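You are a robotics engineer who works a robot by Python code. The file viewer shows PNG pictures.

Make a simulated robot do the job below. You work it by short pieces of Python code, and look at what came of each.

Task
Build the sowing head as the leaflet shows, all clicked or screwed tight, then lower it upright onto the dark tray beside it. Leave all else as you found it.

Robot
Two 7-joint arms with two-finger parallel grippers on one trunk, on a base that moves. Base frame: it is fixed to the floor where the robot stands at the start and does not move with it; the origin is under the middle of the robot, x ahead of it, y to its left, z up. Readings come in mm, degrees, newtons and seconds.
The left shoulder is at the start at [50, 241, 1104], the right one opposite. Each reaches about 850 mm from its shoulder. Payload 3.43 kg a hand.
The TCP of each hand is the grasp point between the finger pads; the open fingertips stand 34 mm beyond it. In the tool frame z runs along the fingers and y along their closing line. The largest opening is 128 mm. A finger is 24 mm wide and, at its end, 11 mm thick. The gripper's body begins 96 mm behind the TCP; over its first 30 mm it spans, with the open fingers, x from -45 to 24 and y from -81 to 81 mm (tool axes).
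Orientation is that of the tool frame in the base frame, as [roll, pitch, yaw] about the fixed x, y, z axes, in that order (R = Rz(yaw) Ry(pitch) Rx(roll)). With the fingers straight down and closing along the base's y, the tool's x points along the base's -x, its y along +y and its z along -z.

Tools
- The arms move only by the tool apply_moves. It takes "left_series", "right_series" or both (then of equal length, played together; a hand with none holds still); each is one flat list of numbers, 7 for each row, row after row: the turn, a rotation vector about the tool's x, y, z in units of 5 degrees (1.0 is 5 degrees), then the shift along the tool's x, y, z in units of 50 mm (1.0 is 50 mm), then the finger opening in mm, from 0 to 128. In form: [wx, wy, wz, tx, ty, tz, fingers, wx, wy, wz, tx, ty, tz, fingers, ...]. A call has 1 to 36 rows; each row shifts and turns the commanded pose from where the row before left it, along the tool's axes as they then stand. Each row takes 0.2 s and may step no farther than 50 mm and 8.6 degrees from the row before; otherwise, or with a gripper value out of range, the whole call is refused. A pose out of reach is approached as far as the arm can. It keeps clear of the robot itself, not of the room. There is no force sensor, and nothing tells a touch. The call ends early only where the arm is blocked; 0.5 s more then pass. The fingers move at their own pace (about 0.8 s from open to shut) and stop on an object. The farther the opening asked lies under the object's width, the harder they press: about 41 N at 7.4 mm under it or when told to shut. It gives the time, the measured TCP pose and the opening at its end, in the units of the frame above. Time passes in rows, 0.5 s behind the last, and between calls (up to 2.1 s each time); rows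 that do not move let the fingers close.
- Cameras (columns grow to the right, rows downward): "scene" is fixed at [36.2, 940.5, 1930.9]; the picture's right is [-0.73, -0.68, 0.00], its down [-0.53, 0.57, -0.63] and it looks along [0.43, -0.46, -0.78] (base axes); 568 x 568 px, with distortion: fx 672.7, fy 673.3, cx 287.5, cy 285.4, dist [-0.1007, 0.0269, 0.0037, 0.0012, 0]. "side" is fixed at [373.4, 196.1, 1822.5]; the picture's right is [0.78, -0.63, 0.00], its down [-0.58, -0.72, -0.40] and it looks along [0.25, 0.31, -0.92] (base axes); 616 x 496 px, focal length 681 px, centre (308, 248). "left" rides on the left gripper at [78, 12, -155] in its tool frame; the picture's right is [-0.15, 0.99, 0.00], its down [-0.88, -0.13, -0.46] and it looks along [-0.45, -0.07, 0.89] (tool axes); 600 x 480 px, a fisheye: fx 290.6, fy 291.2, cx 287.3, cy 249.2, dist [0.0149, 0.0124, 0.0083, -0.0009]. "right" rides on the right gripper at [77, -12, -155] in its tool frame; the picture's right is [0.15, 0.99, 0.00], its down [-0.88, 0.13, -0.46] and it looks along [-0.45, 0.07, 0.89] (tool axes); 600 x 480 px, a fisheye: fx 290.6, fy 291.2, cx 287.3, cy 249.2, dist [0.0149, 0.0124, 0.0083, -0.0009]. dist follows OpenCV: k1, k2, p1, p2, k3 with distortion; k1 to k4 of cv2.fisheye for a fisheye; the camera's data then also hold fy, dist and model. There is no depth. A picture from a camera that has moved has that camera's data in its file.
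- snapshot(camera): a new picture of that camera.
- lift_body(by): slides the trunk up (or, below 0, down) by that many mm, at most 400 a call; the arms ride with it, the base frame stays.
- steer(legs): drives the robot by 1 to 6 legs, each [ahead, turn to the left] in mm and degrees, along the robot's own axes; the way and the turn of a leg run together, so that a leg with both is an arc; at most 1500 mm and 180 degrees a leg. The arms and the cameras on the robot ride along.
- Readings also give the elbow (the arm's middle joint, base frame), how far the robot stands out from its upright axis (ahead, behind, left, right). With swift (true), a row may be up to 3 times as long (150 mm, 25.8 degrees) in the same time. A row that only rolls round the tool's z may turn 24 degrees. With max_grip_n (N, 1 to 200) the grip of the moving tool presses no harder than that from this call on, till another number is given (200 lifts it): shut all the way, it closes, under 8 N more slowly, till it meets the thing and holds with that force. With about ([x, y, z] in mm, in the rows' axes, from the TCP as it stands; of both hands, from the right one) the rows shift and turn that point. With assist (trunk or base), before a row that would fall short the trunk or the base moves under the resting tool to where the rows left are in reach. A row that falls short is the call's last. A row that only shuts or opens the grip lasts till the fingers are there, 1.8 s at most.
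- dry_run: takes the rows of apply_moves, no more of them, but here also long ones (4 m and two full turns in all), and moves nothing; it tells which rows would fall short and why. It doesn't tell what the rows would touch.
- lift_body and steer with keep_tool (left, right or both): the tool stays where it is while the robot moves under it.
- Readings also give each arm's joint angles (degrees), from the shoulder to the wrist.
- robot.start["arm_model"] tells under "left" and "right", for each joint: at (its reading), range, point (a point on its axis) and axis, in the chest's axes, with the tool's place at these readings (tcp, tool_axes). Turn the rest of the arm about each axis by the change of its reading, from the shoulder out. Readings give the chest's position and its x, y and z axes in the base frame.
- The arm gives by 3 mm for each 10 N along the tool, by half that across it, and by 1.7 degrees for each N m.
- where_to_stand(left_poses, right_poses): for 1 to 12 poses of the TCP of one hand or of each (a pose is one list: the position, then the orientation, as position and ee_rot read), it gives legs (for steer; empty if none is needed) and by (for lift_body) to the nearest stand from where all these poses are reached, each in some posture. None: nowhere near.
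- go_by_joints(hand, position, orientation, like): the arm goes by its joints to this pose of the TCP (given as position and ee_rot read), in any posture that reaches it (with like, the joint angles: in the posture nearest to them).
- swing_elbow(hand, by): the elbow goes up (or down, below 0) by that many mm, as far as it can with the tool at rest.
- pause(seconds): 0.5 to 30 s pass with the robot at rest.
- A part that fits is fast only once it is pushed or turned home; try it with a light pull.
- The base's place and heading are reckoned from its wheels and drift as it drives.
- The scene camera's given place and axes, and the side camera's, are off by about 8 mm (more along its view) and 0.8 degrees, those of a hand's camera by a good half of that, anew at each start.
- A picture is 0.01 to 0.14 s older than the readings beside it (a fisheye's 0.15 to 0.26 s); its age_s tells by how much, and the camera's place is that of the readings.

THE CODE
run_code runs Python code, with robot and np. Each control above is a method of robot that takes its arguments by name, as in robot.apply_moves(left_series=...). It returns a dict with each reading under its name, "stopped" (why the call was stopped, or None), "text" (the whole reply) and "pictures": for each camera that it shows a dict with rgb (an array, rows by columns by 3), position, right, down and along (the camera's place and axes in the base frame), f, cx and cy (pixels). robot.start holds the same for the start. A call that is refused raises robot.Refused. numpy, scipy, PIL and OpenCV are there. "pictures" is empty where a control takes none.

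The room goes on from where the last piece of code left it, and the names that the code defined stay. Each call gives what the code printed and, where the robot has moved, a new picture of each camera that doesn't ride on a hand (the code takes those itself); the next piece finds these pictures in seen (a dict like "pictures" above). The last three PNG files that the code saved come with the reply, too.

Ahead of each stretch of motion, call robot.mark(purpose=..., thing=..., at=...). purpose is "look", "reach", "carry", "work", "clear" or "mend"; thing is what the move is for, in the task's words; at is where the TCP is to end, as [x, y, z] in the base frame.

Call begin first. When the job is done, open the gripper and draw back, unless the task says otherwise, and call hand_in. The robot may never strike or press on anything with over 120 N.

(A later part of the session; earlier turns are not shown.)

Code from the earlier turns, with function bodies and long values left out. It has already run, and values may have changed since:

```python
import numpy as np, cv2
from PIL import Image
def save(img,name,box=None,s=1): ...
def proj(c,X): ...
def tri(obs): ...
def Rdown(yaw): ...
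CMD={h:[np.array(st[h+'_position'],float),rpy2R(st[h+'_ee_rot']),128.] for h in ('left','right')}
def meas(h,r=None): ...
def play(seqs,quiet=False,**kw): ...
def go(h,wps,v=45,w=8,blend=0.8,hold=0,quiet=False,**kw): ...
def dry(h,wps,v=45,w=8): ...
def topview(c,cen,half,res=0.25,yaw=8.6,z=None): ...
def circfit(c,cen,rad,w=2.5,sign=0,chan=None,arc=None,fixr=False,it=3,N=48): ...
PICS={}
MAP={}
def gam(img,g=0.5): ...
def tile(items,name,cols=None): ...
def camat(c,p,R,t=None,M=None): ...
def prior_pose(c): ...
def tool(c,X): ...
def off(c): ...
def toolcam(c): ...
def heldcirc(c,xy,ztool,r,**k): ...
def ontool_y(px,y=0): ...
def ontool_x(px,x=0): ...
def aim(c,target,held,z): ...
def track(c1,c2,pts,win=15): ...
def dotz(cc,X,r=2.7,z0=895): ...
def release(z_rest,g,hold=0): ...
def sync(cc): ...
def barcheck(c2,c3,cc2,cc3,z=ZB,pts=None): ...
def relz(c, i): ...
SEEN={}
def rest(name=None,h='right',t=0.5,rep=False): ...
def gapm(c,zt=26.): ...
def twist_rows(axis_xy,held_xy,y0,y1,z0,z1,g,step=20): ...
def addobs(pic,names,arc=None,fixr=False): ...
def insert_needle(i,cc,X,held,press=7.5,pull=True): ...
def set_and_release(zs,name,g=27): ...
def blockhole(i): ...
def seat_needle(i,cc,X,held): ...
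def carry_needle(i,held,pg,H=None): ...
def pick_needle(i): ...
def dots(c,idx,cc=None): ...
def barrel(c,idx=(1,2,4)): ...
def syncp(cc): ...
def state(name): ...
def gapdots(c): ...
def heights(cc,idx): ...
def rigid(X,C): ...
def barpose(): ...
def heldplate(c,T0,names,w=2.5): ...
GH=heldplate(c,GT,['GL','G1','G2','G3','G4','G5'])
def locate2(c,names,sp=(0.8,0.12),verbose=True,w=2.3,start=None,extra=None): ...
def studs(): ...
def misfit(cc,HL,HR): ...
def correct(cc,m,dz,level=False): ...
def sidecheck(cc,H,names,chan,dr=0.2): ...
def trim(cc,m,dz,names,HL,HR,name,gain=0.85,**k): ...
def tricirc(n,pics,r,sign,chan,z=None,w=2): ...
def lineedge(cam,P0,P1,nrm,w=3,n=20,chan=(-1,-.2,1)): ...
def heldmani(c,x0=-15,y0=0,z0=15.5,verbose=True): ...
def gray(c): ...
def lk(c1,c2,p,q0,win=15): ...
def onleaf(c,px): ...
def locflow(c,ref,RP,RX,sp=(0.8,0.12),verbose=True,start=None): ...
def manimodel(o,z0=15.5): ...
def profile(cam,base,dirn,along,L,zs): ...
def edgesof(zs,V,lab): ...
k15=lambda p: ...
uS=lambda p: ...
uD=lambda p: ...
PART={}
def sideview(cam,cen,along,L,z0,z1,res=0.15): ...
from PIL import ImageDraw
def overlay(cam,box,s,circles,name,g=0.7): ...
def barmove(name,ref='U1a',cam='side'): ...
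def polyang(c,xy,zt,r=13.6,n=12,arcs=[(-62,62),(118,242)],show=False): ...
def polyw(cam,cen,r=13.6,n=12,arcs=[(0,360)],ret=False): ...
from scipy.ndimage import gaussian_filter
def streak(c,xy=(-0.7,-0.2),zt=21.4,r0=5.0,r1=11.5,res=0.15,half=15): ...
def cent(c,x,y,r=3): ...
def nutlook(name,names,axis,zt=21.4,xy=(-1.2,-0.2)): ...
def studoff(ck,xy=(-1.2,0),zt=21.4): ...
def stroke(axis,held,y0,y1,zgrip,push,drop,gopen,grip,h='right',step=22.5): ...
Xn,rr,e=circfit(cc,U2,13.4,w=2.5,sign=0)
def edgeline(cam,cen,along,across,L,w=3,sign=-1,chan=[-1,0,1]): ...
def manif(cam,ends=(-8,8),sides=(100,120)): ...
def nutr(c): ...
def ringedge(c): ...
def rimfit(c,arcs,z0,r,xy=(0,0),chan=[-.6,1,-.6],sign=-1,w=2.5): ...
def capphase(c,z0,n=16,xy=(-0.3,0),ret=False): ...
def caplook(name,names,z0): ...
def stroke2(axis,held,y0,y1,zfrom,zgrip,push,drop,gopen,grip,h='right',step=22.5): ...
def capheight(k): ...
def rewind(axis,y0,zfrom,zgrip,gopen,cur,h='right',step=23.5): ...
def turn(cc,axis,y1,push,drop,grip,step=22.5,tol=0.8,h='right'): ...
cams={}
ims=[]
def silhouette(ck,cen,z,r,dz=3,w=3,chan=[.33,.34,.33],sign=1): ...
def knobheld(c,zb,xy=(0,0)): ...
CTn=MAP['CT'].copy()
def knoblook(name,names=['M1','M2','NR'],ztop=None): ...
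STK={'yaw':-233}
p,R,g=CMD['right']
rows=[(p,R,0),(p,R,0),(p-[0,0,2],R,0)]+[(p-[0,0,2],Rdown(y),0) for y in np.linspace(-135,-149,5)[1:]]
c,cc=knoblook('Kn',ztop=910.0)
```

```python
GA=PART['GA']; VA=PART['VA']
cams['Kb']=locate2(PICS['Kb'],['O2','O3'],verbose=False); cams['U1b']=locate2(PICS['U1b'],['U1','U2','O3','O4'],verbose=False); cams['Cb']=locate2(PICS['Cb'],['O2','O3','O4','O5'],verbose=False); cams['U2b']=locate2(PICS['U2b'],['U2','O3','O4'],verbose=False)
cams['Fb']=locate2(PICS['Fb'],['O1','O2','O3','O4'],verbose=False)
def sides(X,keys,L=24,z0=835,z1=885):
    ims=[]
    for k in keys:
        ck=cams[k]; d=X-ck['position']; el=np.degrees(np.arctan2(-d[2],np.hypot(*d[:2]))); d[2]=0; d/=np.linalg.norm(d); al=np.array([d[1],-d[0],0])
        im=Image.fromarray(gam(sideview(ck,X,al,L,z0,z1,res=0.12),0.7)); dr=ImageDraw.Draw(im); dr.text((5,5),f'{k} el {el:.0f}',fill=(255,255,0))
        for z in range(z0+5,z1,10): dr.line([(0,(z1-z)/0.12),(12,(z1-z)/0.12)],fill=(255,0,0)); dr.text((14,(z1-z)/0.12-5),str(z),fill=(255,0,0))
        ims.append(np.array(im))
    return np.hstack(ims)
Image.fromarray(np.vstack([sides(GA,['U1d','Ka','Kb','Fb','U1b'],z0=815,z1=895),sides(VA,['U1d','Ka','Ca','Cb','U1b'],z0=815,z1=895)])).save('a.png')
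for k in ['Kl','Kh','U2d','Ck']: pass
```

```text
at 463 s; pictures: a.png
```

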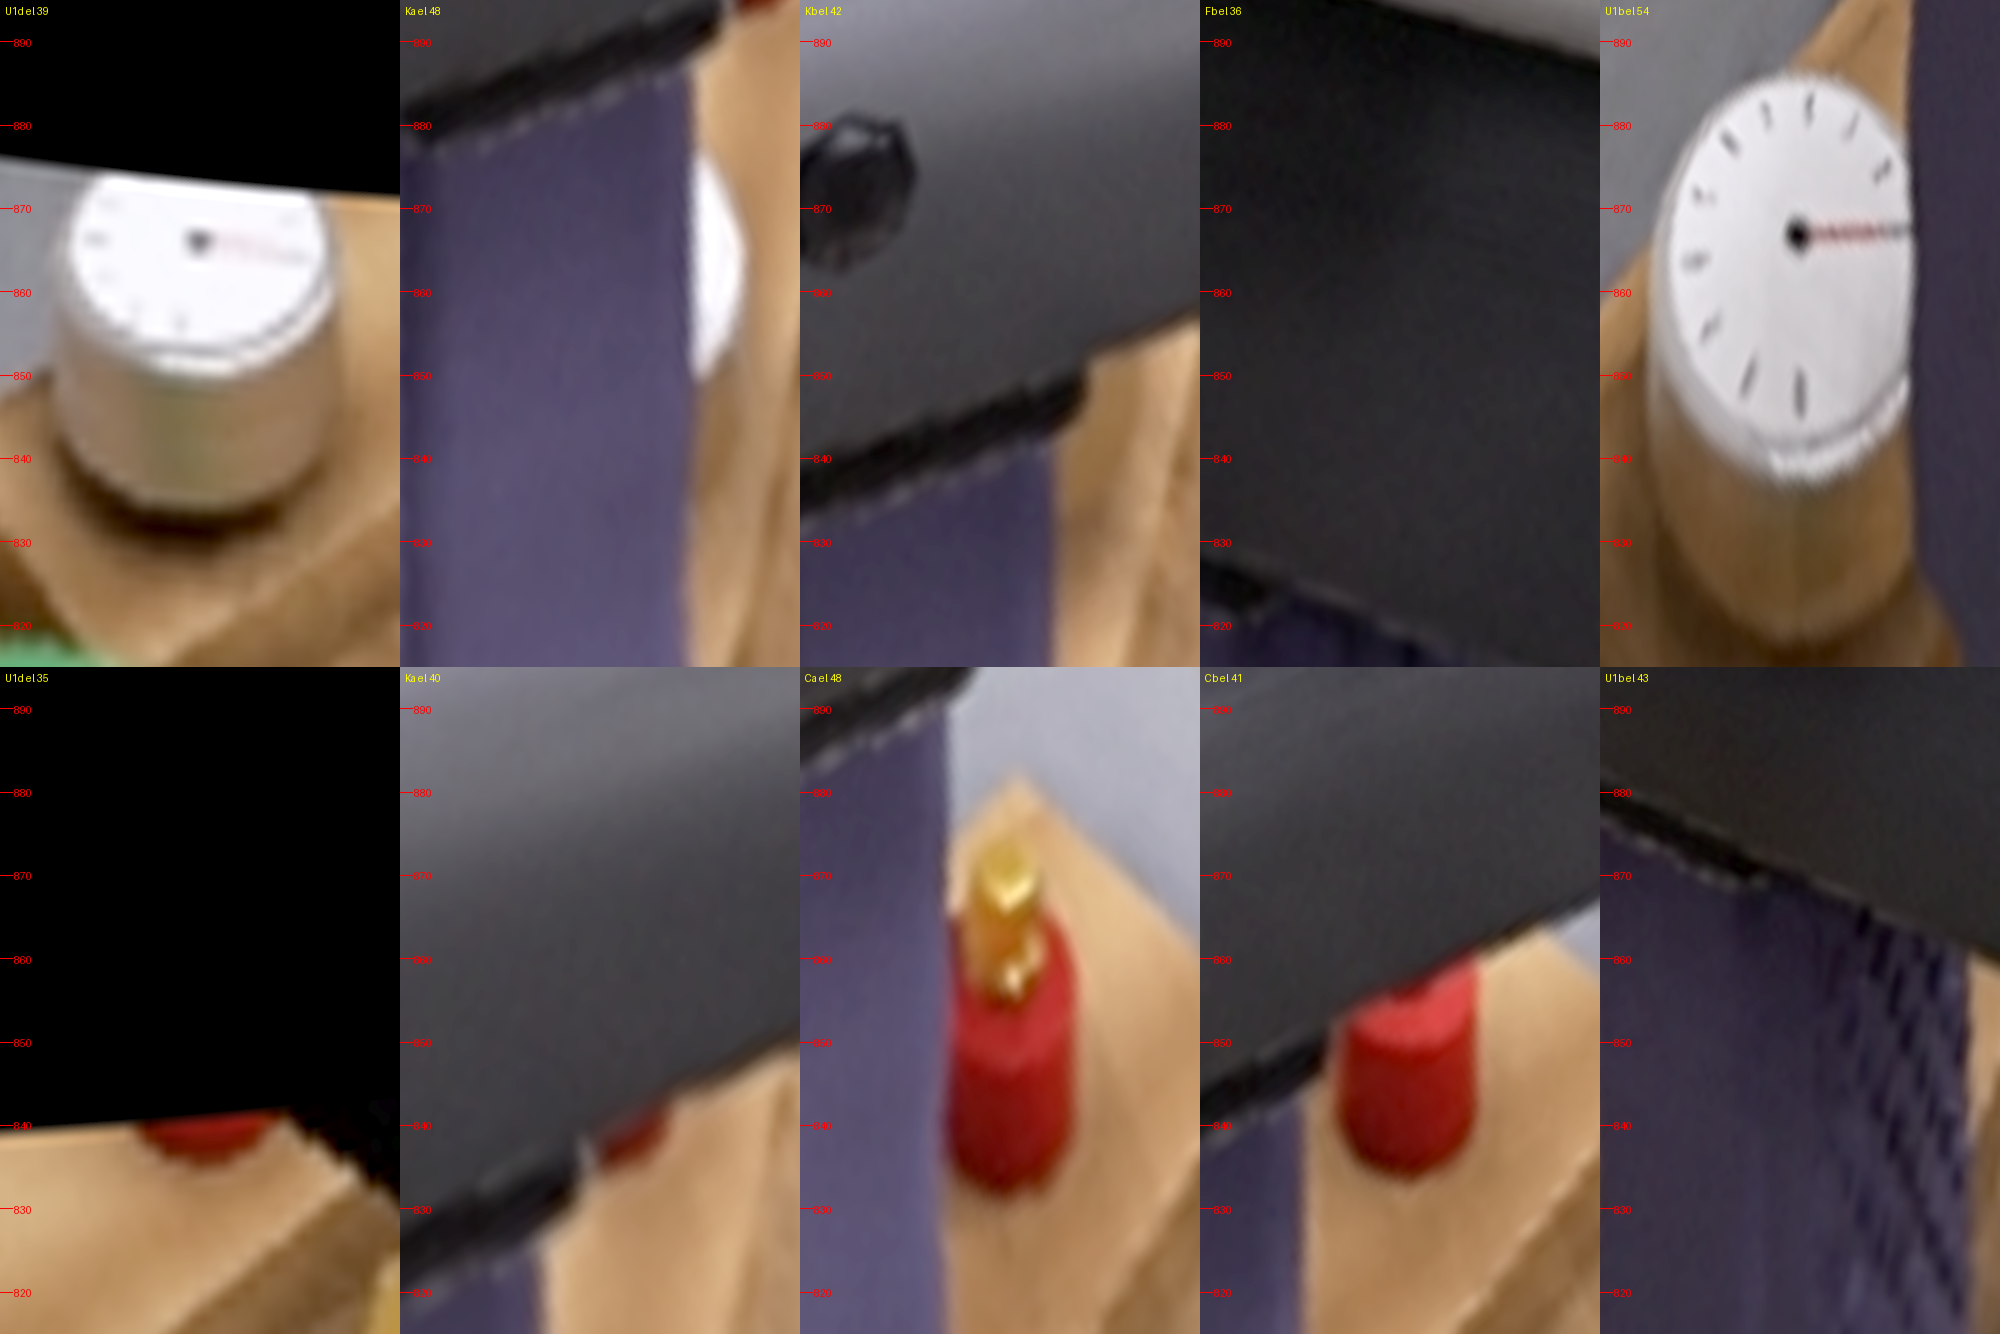

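```python
CMD['right'][0]=np.r_[cc['P'][0][:2],971.8]
p,R,g=CMD['right']
robot.mark(purpose='clear',thing='black knob',at=(p+[0,0,45]).round(1).tolist())
play({'right':[(p+[0,0,1.5],Rdown(-147),0),(p+[0,0,1.5],Rdown(-147),48)]},quiet=True)
p=CMD['right'][0].copy(); RU=Rdown(-35)
wps=[(p+[0,0,42],Rdown(-142),48,25),((690,240,1000),Rdown(-90),32),((VA[0]-10,VA[1]+14,950),Rdown(-44),26),((VA[0],VA[1],915),RU,26,25)]
print(dry('right',wps,v=48,w=8.4))
robot.mark(purpose='reach',thing='red valve',at=[VA[0],VA[1],880])
go('right',wps,v=48,w=8.4)
c=rest('Va',rep=True)
cc=locate2(c,['O2','O3','O4','O5','O6','O7']); print(cc['P'][0], tool(cc,VA)); cams['Va']=cc
overlay(cc,(235,165,355,285),8,[(VA,3.5,(255,0,0)),(np.r_[VA[:2],857],8,(255,255,0)),(np.r_[VA[:2],843.8],8,(0,255,255))],'a.png',g=0.8)
```

```text
every row is in reach
right t=468.0 p=[830.4   3.6 912.7] err=[-3.1 -2.5 -2.3] rerr=[0.06, 0.08, -0.1] g=26.1 q=[98, 50, -116, 48, -72, 79, -142] 
right t=468.5 p=[830.4   4.1 912.7] err=[-3.1 -2.  -2.3] rerr=[0.06, 0.08, -0.1] g=26.1 q=[98, 50, -116, 48, -72, 79, -142] 
Traceback (most recent call last):
  File "code207", line 11, in <module>
    cc=locate2(c,['O2','O3','O4','O5','O6','O7']); print(cc['P'][0], tool(cc,VA)); cams['Va']=cc
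  File "code76", line 16, in locate2
    s=least_squares(f,np.r_[p-p0,lg(R@R0_.T)],loss='soft_l1'); p=p0+s.x[:3]; R=rv(s.x[3:])@R0_
  File "code76", line 14, in f
    e=proj(camat(c,p0+d[:3],rv(d[3:])@R0_),P3)-np.array(P2)
      ~~~~~~~~~~~~~~~~~~~~~~~~~~~~~~~~~~~~~~~~^~~~~~~~~~~~~
ValueError: operands could not be broadcast together with shapes (0,2) (0,)
at 468 s; pictures: scene, side
```

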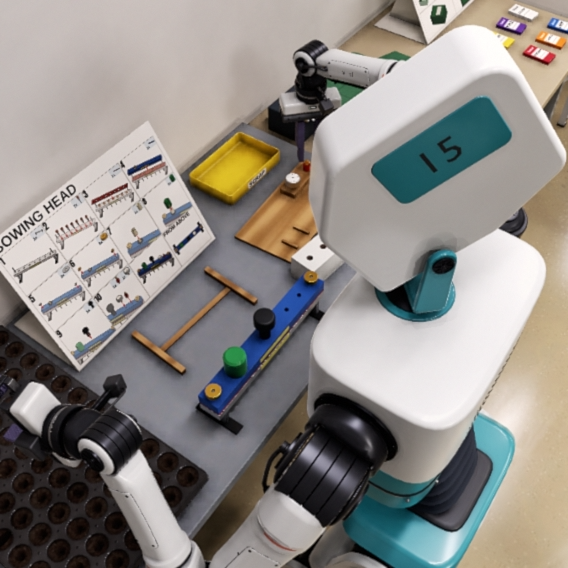

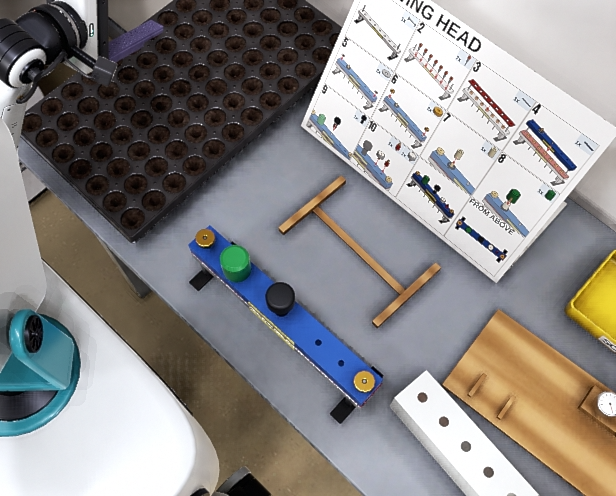

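```python
def hub(ck,X0):
    q=proj(ck,X0)[0]; g=ck['rgb'].astype(float)[...,0]
    x,y=int(round(q[0])),int(round(q[1])); sub=gaussian_filter(g[y-7:y+8,x-7:x+8],1.0); j=np.unravel_index(sub.argmin(),sub.shape); x+=j[1]-7; y+=j[0]-7
    s=g[y-3:y+4,x-3:x+4]; w=np.clip((s.max()+s.min())/2+10-s,0,None); yy,xx=np.mgrid[y-3:y+4,x-3:x+4]
    return np.array([(w*xx).sum()/w.sum(),(w*yy).sum()/w.sum()])
GH,e=tri([(cams[k],hub(cams[k],GA)) for k in ['U1a','U1b','U2a','U2b','U1d']]); print('hub',GH,e)
def lochub(c,extra3=[],extra2=[]):
    ck=camat(c,*prior_pose(c)); return locate2(c,[],extra=([GH]+extra3,[hub(ck,GH)]+extra2),verbose=False)
cc=lochub(c); print(cc['P'][0]); cams['Va']=cc
A=[];b=[]
for k in ['U2a','U2b','Ca','Cb','Va']:
    ck=cams[k]
    Xr,rr,er=circfit(ck,np.r_[VA[:2],857.],8,w=2,sign=-1,chan=[1,-1,0]); 
    Xn,rn,en=circfit(ck,VA,3.4,w=1.5,sign=-1,chan=[0,1,0]); print(k,Xr.round(2),round(rr,2),round(er,2),'nipple',Xn.round(2),round(rn,2),round(en,2))
ims=[]
for k in ['U2a','U2b','Ca','Va']:
    ck=cams[k]; q=proj(ck,[VA-[0,0,12]])[0]; box=(int(q[0])-25,int(q[1])-25,int(q[0])+25,int(q[1])+25)
    ims.append(np.array(overlay(ck,box,10,[(VA,3.5,(0,255,0)),(np.r_[VA[:2],857],8,(255,255,0)),(np.r_[VA[:2],843.8],8,(0,255,255))],None,g=0.7)))
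Image.fromarray(np.hstack(ims)).save('a.png')
save(c['rgb'],'b.png',None,2)
```

```text
Traceback (most recent call last):
  File "code208", line 6, in <module>
    GH,e=tri([(cams[k],hub(cams[k],GA)) for k in ['U1a','U1b','U2a','U2b','U1d']]); print('hub',GH,e)
                       ~~~^^^^^^^^^^^^
  File "code208", line 3, in hub
    x,y=int(round(q[0])),int(round(q[1])); sub=gaussian_filter(g[y-7:y+8,x-7:x+8],1.0); j=np.unravel_index(sub.argmin(),sub.shape); x+=j[1]-7; y+=j[0]-7
                                                                                                           ~~~~~~~~~~^^
ValueError: attempt to get argmin of an empty sequence
at 468 s; pictures: none, as the robot has not moved
```

```python
GH,e=tri([(cams[k],hub(cams[k],GA)) for k in ['U1a','U1b','U2a','U2b']]); print('hub',GH,e)
def lochub(c,extra3=[],extra2=[]):
    ck=camat(c,*prior_pose(c)); return locate2(c,[],extra=([GH]+extra3,[hub(ck,GH)]+extra2),verbose=False)
cc=lochub(c); print(cc['P'][0]); cams['Va']=cc
for k in ['U2a','U2b','Ca','Va']:
    ck=cams[k]
    Xr,rr,er=circfit(ck,np.r_[VA[:2],857.],8,w=2,sign=-1,chan=[1,-1,0]); 
    Xn,rn,en=circfit(ck,VA,3.4,w=1.5,sign=-1,chan=[0,1,0]); print(k,Xr.round(2),round(rr,2),round(er,2),'nipple',Xn.round(2),round(rn,2),round(en,2))
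ims=[]
for k in ['U2a','U2b','Ca','Va']:
    ck=cams[k]; q=proj(ck,[VA-[0,0,12]])[0]; box=(int(q[0])-25,int(q[1])-25,int(q[0])+25,int(q[1])+25)
    ims.append(np.array(overlay(ck,box,10,[(VA,3.5,(0,255,0)),(np.r_[VA[:2],857],8,(255,255,0)),(np.r_[VA[:2],843.8],8,(0,255,255))],None,g=0.7)))
Image.fromarray(np.hstack(ims)).save('a.png')
save(c['rgb'],'b.png',None,2)
```

```text
hub [820.8  68.9 866.2] [0.1 0.1 0.1 0.1]
[830.9   3.9 913.5]
U2a [833.9   5.1 857. ] 8.98 0.14 nipple [833.4   4.6 869.1] 3.26 0.17
U2b [833.9   5.3 857. ] 9.07 0.24 nipple [833.5   4.7 869.1] 3.13 0.13
Ca [832.6   5.1 857. ] 8.43 0.54 nipple [833.7   4.7 869.1] 3.07 0.13
Va [833.7   5.1 857. ] 8.92 0.27 nipple [834.9   4.8 869.1] 4.03 0.17
at 468 s; pictures: a.png, b.png
```

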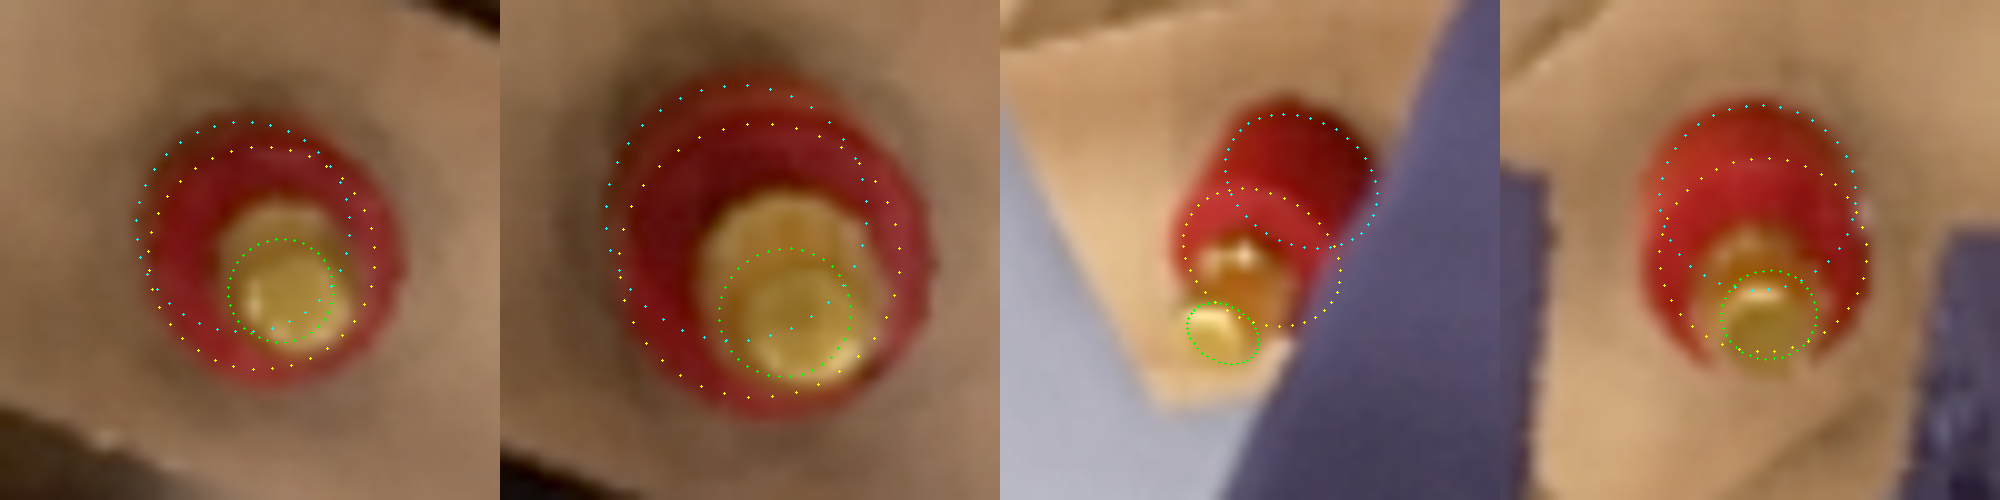

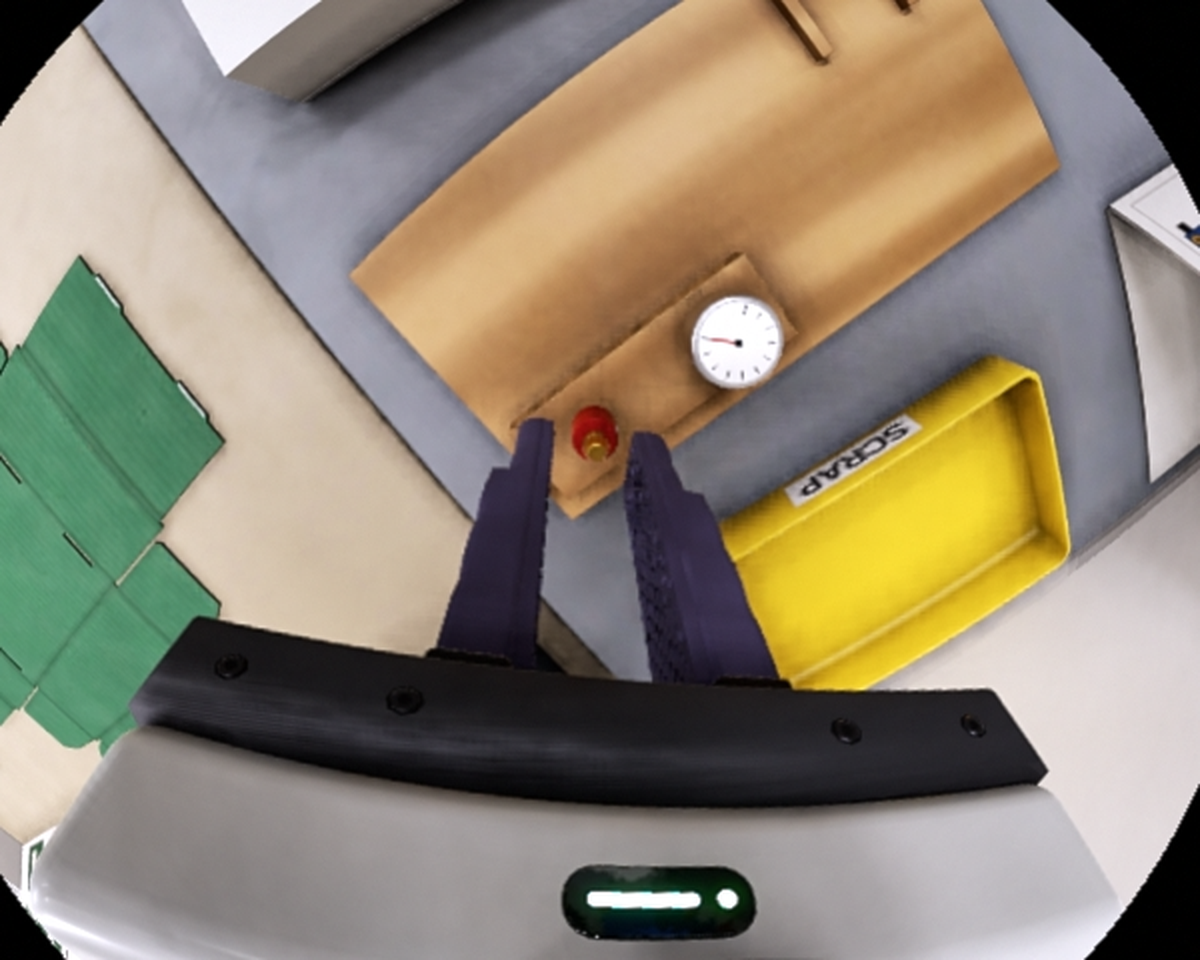

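```python
VA=np.array([833.7,4.9,869.1])
syncp(cc)
t=np.r_[VA[:2],880.0]
go('right',[(t+[0,0,24],None,26,8),(t,None,25,10)],quiet=True)
c=rest('Vb',rep=True)
cc=lochub(c); d=tool(cc,VA); print(cc['P'][0], d); cams['Vb']=cc
overlay(cc,(260,195,330,275),12,[(VA,3.3,(0,255,0)),(np.r_[VA[:2],858],9,(255,255,0)),(np.r_[VA[:2],843.8],9,(0,255,255))],'a.png',g=0.7)
```

```text
right t=470.4 p=[833.9   5.6 879.8] err=[ 0.2  0.7 -0.2] rerr=[0.06, 0.08, -0.1] g=26.1 q=[93, 48, -116, 44, -71, 76, -143] 
[834.9   5.9 879.9] [ 0.4 -1.5 10.8]
at 470 s; pictures: scene, side, a.png
```

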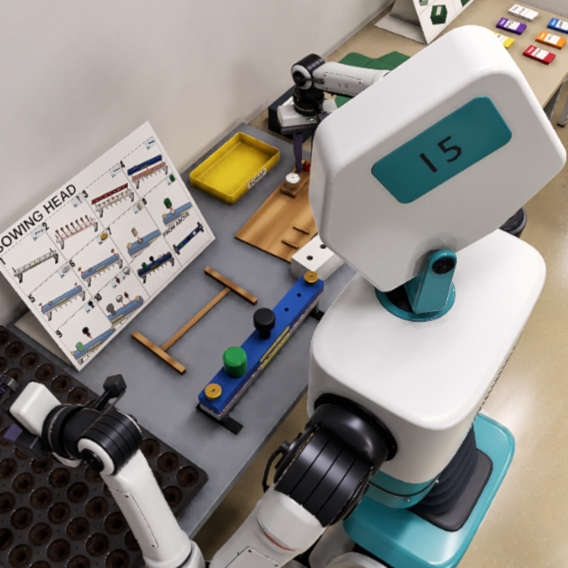

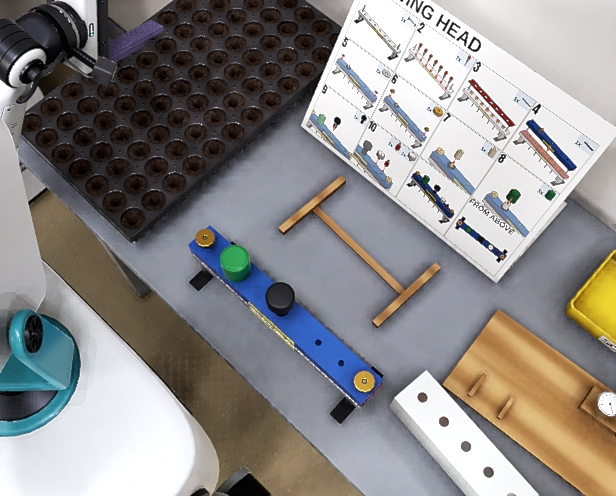

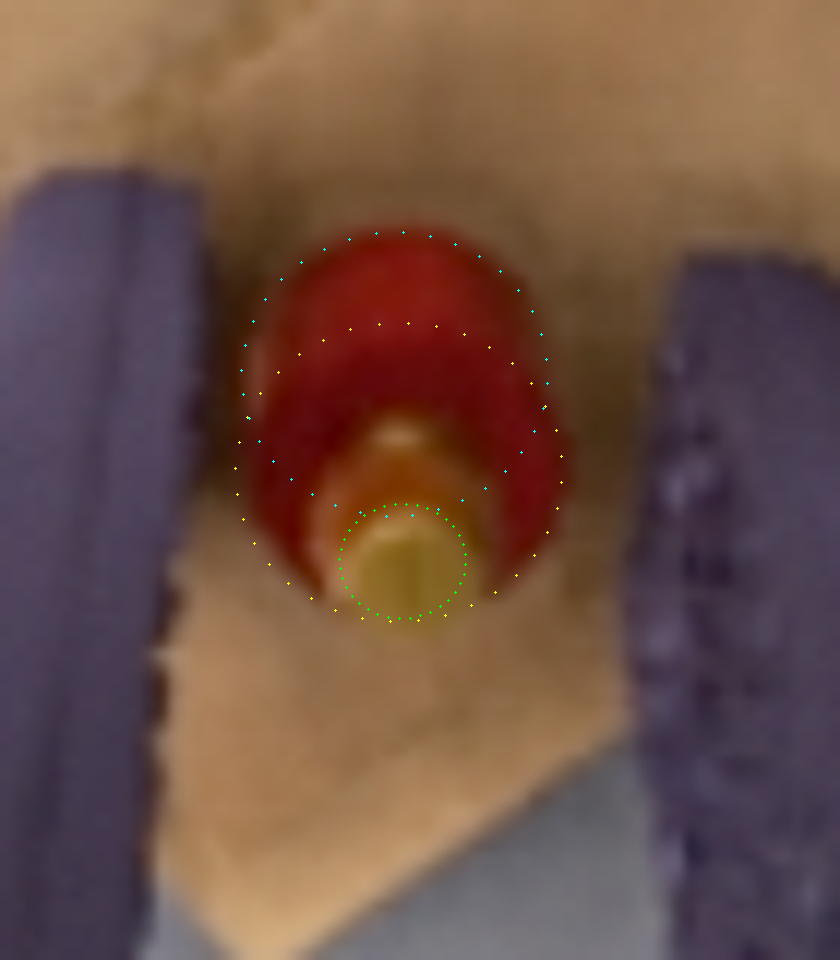

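```python
import inspect
save(gam(PICS['Vb']['rgb'],0.7),'a.png',None,2)
print(list(PICS.keys()))
print(list(SEEN.keys()))
print(cc['P'], tool(cc,VA), meas('right'))
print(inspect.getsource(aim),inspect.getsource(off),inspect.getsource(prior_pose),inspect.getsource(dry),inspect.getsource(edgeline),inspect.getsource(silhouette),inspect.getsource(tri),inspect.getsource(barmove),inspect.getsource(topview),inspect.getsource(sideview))
import os; print(os.listdir('.'))
```

```text
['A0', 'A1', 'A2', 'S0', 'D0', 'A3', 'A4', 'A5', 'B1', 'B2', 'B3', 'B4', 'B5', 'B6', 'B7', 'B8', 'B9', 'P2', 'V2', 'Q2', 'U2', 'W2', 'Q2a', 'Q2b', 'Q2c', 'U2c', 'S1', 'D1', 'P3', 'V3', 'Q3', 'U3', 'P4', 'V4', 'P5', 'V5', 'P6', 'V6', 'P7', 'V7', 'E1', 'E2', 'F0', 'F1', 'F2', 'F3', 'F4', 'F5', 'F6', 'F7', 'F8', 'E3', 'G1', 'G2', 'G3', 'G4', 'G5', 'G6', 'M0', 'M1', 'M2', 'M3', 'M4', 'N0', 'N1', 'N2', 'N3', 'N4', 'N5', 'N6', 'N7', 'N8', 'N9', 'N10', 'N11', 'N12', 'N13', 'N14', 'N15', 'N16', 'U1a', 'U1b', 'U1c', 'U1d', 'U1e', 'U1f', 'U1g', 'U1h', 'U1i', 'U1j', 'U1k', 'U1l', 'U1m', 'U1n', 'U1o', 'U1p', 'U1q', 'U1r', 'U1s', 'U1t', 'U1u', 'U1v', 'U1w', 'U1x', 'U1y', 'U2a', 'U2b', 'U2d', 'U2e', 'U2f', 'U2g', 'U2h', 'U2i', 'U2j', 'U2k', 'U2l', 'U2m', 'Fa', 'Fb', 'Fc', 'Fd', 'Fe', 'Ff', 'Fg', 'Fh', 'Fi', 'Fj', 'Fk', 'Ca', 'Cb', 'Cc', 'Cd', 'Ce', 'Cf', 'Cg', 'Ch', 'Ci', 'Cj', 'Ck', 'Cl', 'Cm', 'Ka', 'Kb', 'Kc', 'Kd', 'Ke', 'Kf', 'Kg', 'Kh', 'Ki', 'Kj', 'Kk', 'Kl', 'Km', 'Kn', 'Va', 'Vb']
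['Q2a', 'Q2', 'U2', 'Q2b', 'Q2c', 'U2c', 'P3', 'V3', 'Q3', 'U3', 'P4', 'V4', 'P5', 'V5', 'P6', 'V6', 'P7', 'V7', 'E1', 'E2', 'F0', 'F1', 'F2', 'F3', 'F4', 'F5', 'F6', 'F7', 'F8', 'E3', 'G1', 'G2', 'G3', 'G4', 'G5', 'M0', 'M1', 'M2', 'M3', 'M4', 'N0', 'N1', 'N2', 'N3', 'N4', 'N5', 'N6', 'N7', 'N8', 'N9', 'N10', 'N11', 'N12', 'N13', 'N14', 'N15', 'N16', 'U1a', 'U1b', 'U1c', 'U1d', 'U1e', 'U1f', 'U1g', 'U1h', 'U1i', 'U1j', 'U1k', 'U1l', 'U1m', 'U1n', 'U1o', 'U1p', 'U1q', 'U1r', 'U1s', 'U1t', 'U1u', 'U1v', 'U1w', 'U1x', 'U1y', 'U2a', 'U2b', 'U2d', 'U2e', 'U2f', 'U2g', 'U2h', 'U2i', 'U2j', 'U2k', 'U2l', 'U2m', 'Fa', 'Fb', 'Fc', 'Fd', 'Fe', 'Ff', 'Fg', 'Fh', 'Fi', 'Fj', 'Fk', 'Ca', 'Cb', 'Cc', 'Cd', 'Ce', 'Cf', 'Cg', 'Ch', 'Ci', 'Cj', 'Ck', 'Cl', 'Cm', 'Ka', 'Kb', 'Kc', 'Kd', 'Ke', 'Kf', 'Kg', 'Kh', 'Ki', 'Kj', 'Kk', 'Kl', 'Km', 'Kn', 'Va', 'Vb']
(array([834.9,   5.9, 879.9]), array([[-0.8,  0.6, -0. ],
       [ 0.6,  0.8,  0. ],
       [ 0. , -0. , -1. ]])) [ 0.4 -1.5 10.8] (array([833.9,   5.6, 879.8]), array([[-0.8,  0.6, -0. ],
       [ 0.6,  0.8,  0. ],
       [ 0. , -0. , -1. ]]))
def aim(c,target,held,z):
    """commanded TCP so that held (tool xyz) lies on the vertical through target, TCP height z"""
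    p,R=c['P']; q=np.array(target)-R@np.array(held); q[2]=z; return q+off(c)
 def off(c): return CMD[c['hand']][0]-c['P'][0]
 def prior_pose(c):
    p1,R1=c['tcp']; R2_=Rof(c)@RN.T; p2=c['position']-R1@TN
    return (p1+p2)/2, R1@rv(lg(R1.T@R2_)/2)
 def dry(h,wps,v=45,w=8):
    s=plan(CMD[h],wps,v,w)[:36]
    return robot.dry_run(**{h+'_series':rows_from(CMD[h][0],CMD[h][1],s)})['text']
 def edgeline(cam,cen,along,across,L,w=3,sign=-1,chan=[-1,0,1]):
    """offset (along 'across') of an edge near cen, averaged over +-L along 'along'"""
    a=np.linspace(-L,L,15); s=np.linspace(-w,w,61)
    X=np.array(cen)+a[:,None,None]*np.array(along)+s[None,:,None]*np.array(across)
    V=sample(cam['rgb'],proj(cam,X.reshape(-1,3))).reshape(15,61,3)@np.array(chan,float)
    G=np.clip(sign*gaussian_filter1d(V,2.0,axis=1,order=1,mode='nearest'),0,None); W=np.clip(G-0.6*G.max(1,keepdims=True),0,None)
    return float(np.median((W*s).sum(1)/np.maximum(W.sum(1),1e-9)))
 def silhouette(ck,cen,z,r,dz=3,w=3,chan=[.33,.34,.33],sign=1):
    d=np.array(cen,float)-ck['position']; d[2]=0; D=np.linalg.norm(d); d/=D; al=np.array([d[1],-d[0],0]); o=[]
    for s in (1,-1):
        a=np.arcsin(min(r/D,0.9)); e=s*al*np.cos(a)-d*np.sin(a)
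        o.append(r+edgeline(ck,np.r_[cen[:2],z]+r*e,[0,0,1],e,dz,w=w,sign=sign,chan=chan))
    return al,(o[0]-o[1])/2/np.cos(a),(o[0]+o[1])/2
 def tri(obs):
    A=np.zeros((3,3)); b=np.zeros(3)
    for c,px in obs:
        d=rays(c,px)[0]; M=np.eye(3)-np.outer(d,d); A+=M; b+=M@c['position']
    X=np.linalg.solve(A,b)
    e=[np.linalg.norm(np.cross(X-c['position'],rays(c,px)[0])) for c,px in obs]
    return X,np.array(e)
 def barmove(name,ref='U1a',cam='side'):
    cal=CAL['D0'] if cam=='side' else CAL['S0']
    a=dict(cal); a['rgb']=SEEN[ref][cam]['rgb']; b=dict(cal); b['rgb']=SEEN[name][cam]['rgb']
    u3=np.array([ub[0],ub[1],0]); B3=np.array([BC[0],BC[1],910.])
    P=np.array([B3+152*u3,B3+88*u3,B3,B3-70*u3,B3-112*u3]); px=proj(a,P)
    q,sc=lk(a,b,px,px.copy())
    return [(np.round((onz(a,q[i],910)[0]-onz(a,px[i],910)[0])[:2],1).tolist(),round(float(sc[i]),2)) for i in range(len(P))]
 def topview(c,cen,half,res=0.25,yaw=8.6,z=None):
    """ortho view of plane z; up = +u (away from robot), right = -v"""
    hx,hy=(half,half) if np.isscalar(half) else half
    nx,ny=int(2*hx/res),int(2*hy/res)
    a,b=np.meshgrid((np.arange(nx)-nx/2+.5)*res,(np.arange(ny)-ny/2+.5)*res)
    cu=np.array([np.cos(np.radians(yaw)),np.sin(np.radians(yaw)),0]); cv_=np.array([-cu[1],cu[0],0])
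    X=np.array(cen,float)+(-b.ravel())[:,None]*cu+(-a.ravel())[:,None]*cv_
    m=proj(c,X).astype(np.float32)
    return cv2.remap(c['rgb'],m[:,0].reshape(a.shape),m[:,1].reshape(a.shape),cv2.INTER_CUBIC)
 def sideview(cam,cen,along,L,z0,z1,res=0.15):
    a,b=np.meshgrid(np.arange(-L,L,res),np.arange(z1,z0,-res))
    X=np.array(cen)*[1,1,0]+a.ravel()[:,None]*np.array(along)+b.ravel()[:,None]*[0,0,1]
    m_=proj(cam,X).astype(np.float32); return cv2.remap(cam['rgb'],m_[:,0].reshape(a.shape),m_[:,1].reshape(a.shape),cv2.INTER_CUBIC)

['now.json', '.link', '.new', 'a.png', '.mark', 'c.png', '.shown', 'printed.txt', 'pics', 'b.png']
at 470 s; pictures: a.png
```

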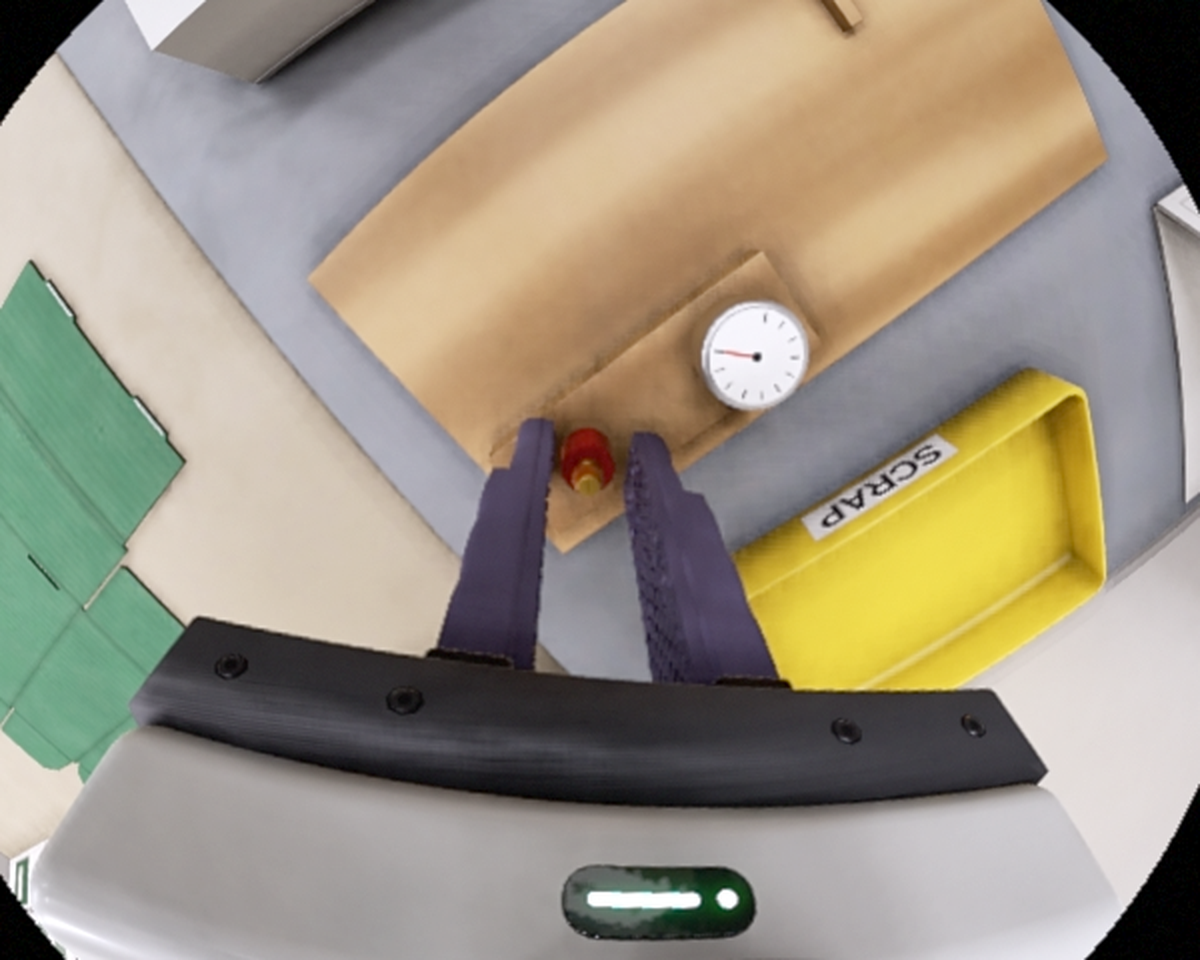

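```python
syncp(cc)
R=CMD['right'][1]
p=np.r_[VA[:2],879.9]
robot.mark(purpose='reach',thing='red valve',at=p.tolist())
play({'right':[(p,R,25),(p,R,0)]},quiet=True,max_grip_n=200)
c=rest('Vc',rep=True)
save(gam(c['rgb'],0.7),'a.png',(220,170,380,290),6)
```

```text
right t=471.7 p=[833.4   4.7 880.3] err=[-0.3 -0.2  0.4] rerr=[0.06, 0.08, -0.1] g=16.5 q=[93, 48, -116, 44, -71, 76, -143]
at 472 s; pictures: scene, side, a.png
```

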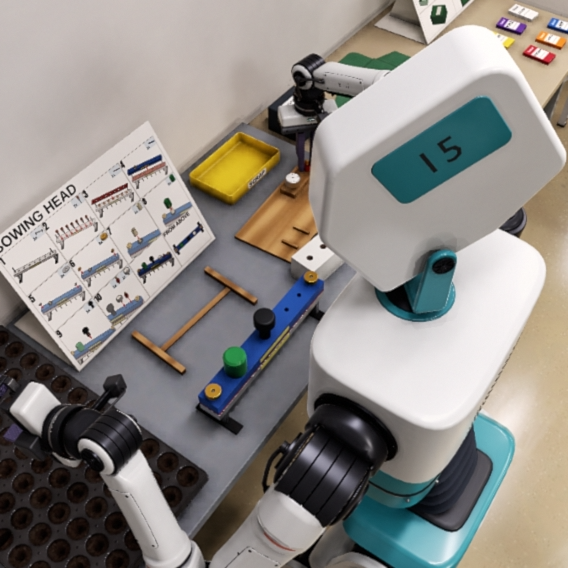

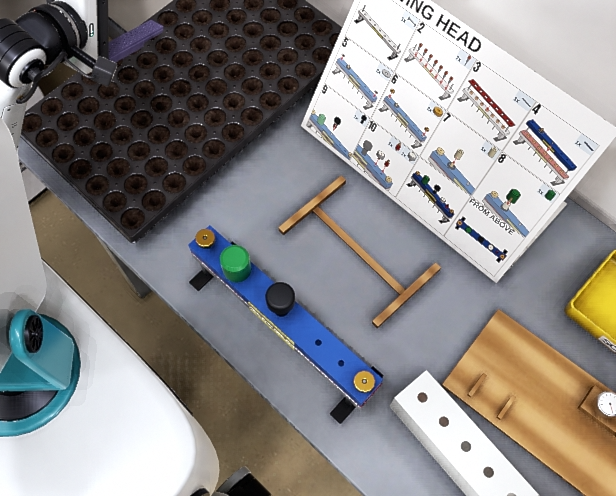

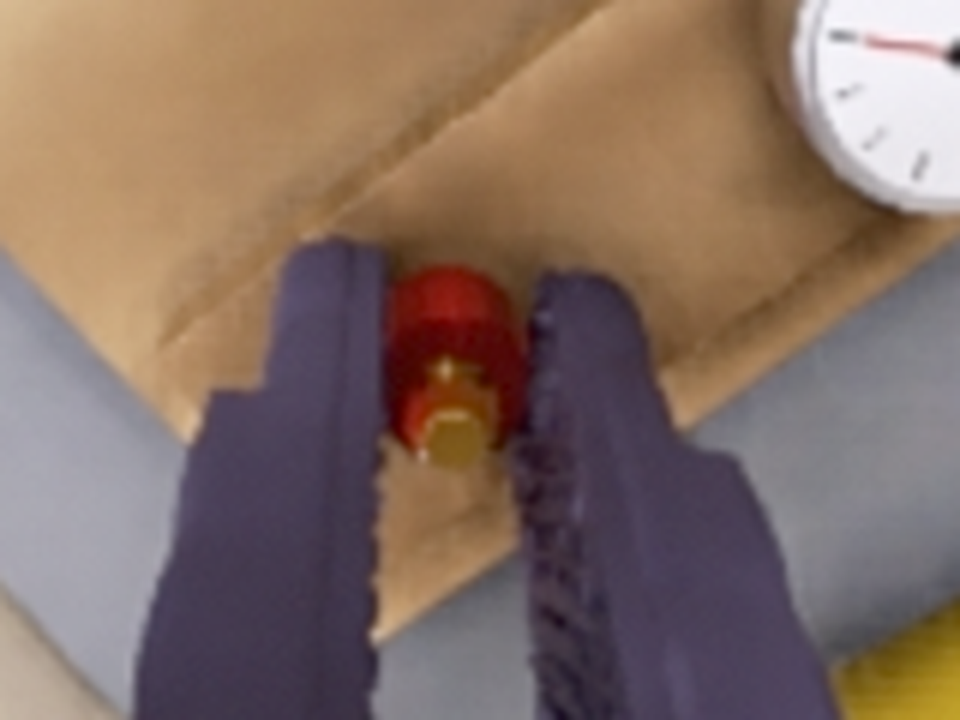

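```python
cc=lochub(c); print(cc['P'][0], tool(cc,VA))
for z,r in ((11.2,3.4),(22.3,9)):
    print(heldcirc(c,(0,0),z,r,w=1.5))
im=SEEN['Vc']['side']['rgb']
save(im,'a.png',(300,80,540,280),6)
# best leaflet pictures
save(SEEN['Vc']['scene']['rgb'],'b.png',(0,170,230,380),6)
```

```text
[834.2   5.2 879.9] [ 0.2 -0.5 10.8]
(array([-0.8,  0.3, 11.2]), np.float64(3.519531956855826), 0.2345933032258758)
(array([-0.1,  0.4, 22.3]), np.float64(9.03944889165461), 0.38789150876345957)
at 472 s; pictures: a.png, b.png
```

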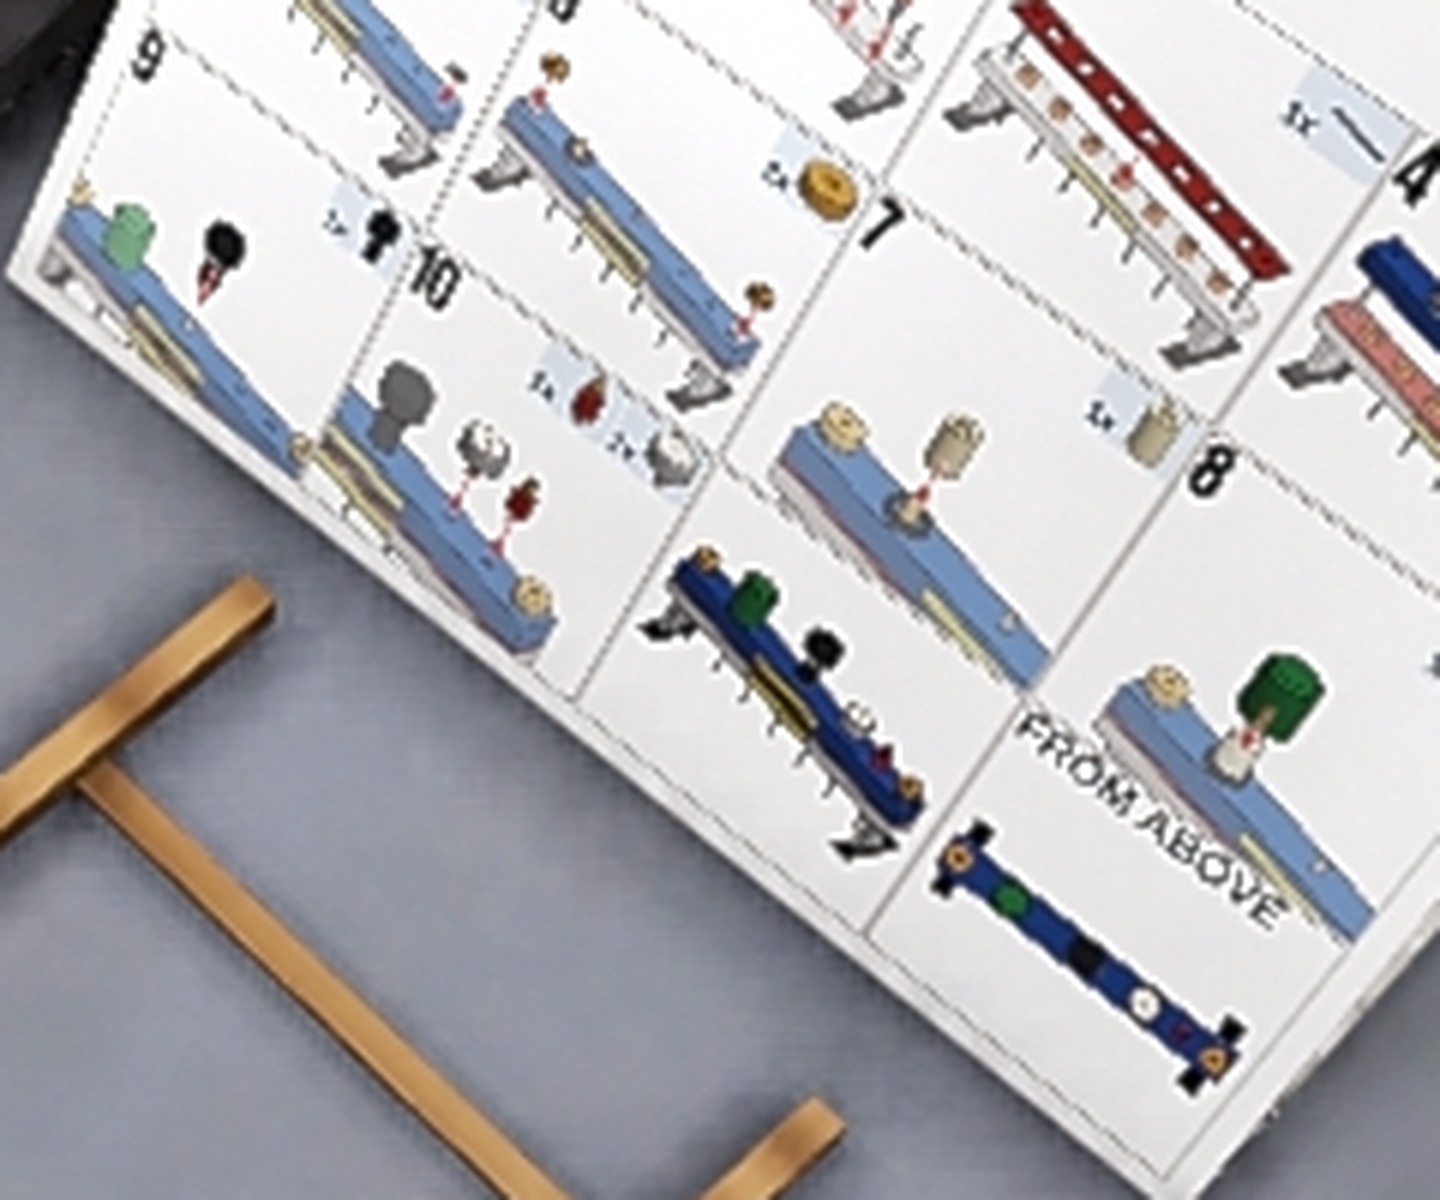

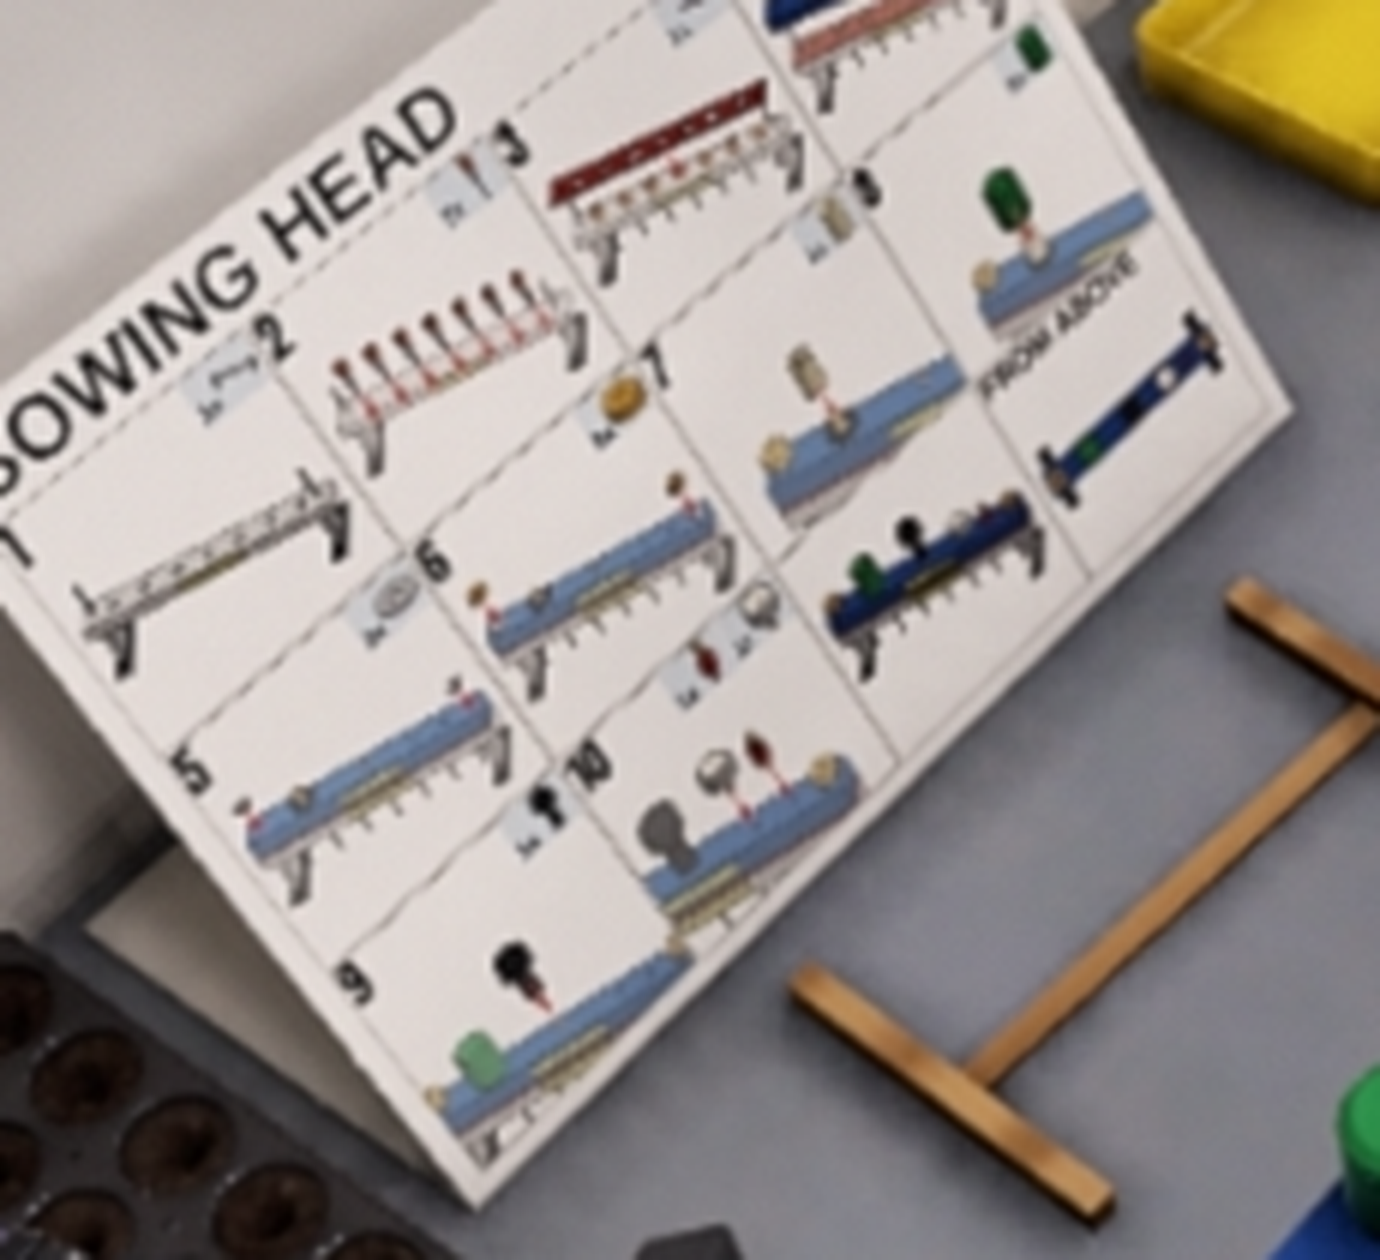

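```python
syncp(cc); p0,R0,_=CMD['right']
M2=MAP['M2']; print(M2,MAP['M1'],MAP['NR'])
tgt=np.r_[M2[:2],982.]
wps=[(p0+[0,0,24],R0,0,14),(p0+[-15,20,100],Rdown(-28),0,30),(np.array([640,240,1015.]),Rdown(40),0,40),(tgt+[5,-6,20],Rdown(64),0,35),(tgt,Rdown(66),0,15)]
print(dry('right',wps))
print(robot.start['arm_model']['right'])
```

```text
[557.9 339.6 910. ] [552.  380.9 910. ] [563.1 299.6 925.4]
every row is in reach
{'at': [99.79, -1.34, -68.67, 86.39, -80.98, 111.37, -88.71], 'range': [[-66.0, 170.0], [-23.0, 147.0], [-147.0, 147.0], [2.0, 144.0], [-164.0, 164.0], [-115.0, 115.0], [-172.0, 172.0]], 'point': [[50.0, -176.8, 0.0], [50.0, -241.2, 0.0], [141.6, -239.0, 15.8], [353.7, -215.3, 59.8], [371.5, -126.6, 97.7], [367.2, 63.3, 172.2], [367.2, 63.3, 117.2]], 'axis': [[0.0, -1.0, 0.0], [0.17, 0.0, -0.9854], [0.9852, 0.0234, 0.17], [-0.15, -0.3637, 0.9194], [-0.0211, 0.9309, 0.3648], [-0.9998, -0.0221, -0.0013], [0.0013, 0.0004, -1.0]], 'slides': [False, False, False, False, False, False, False], 'tcp': [367.5, 63.4, -63.8], 'tool_axes': [[-1.0, 0.0004, -0.0013], [0.0004, 1.0, 0.0004], [0.0013, 0.0004, -1.0]]}
at 472 s; pictures: scene, side
```

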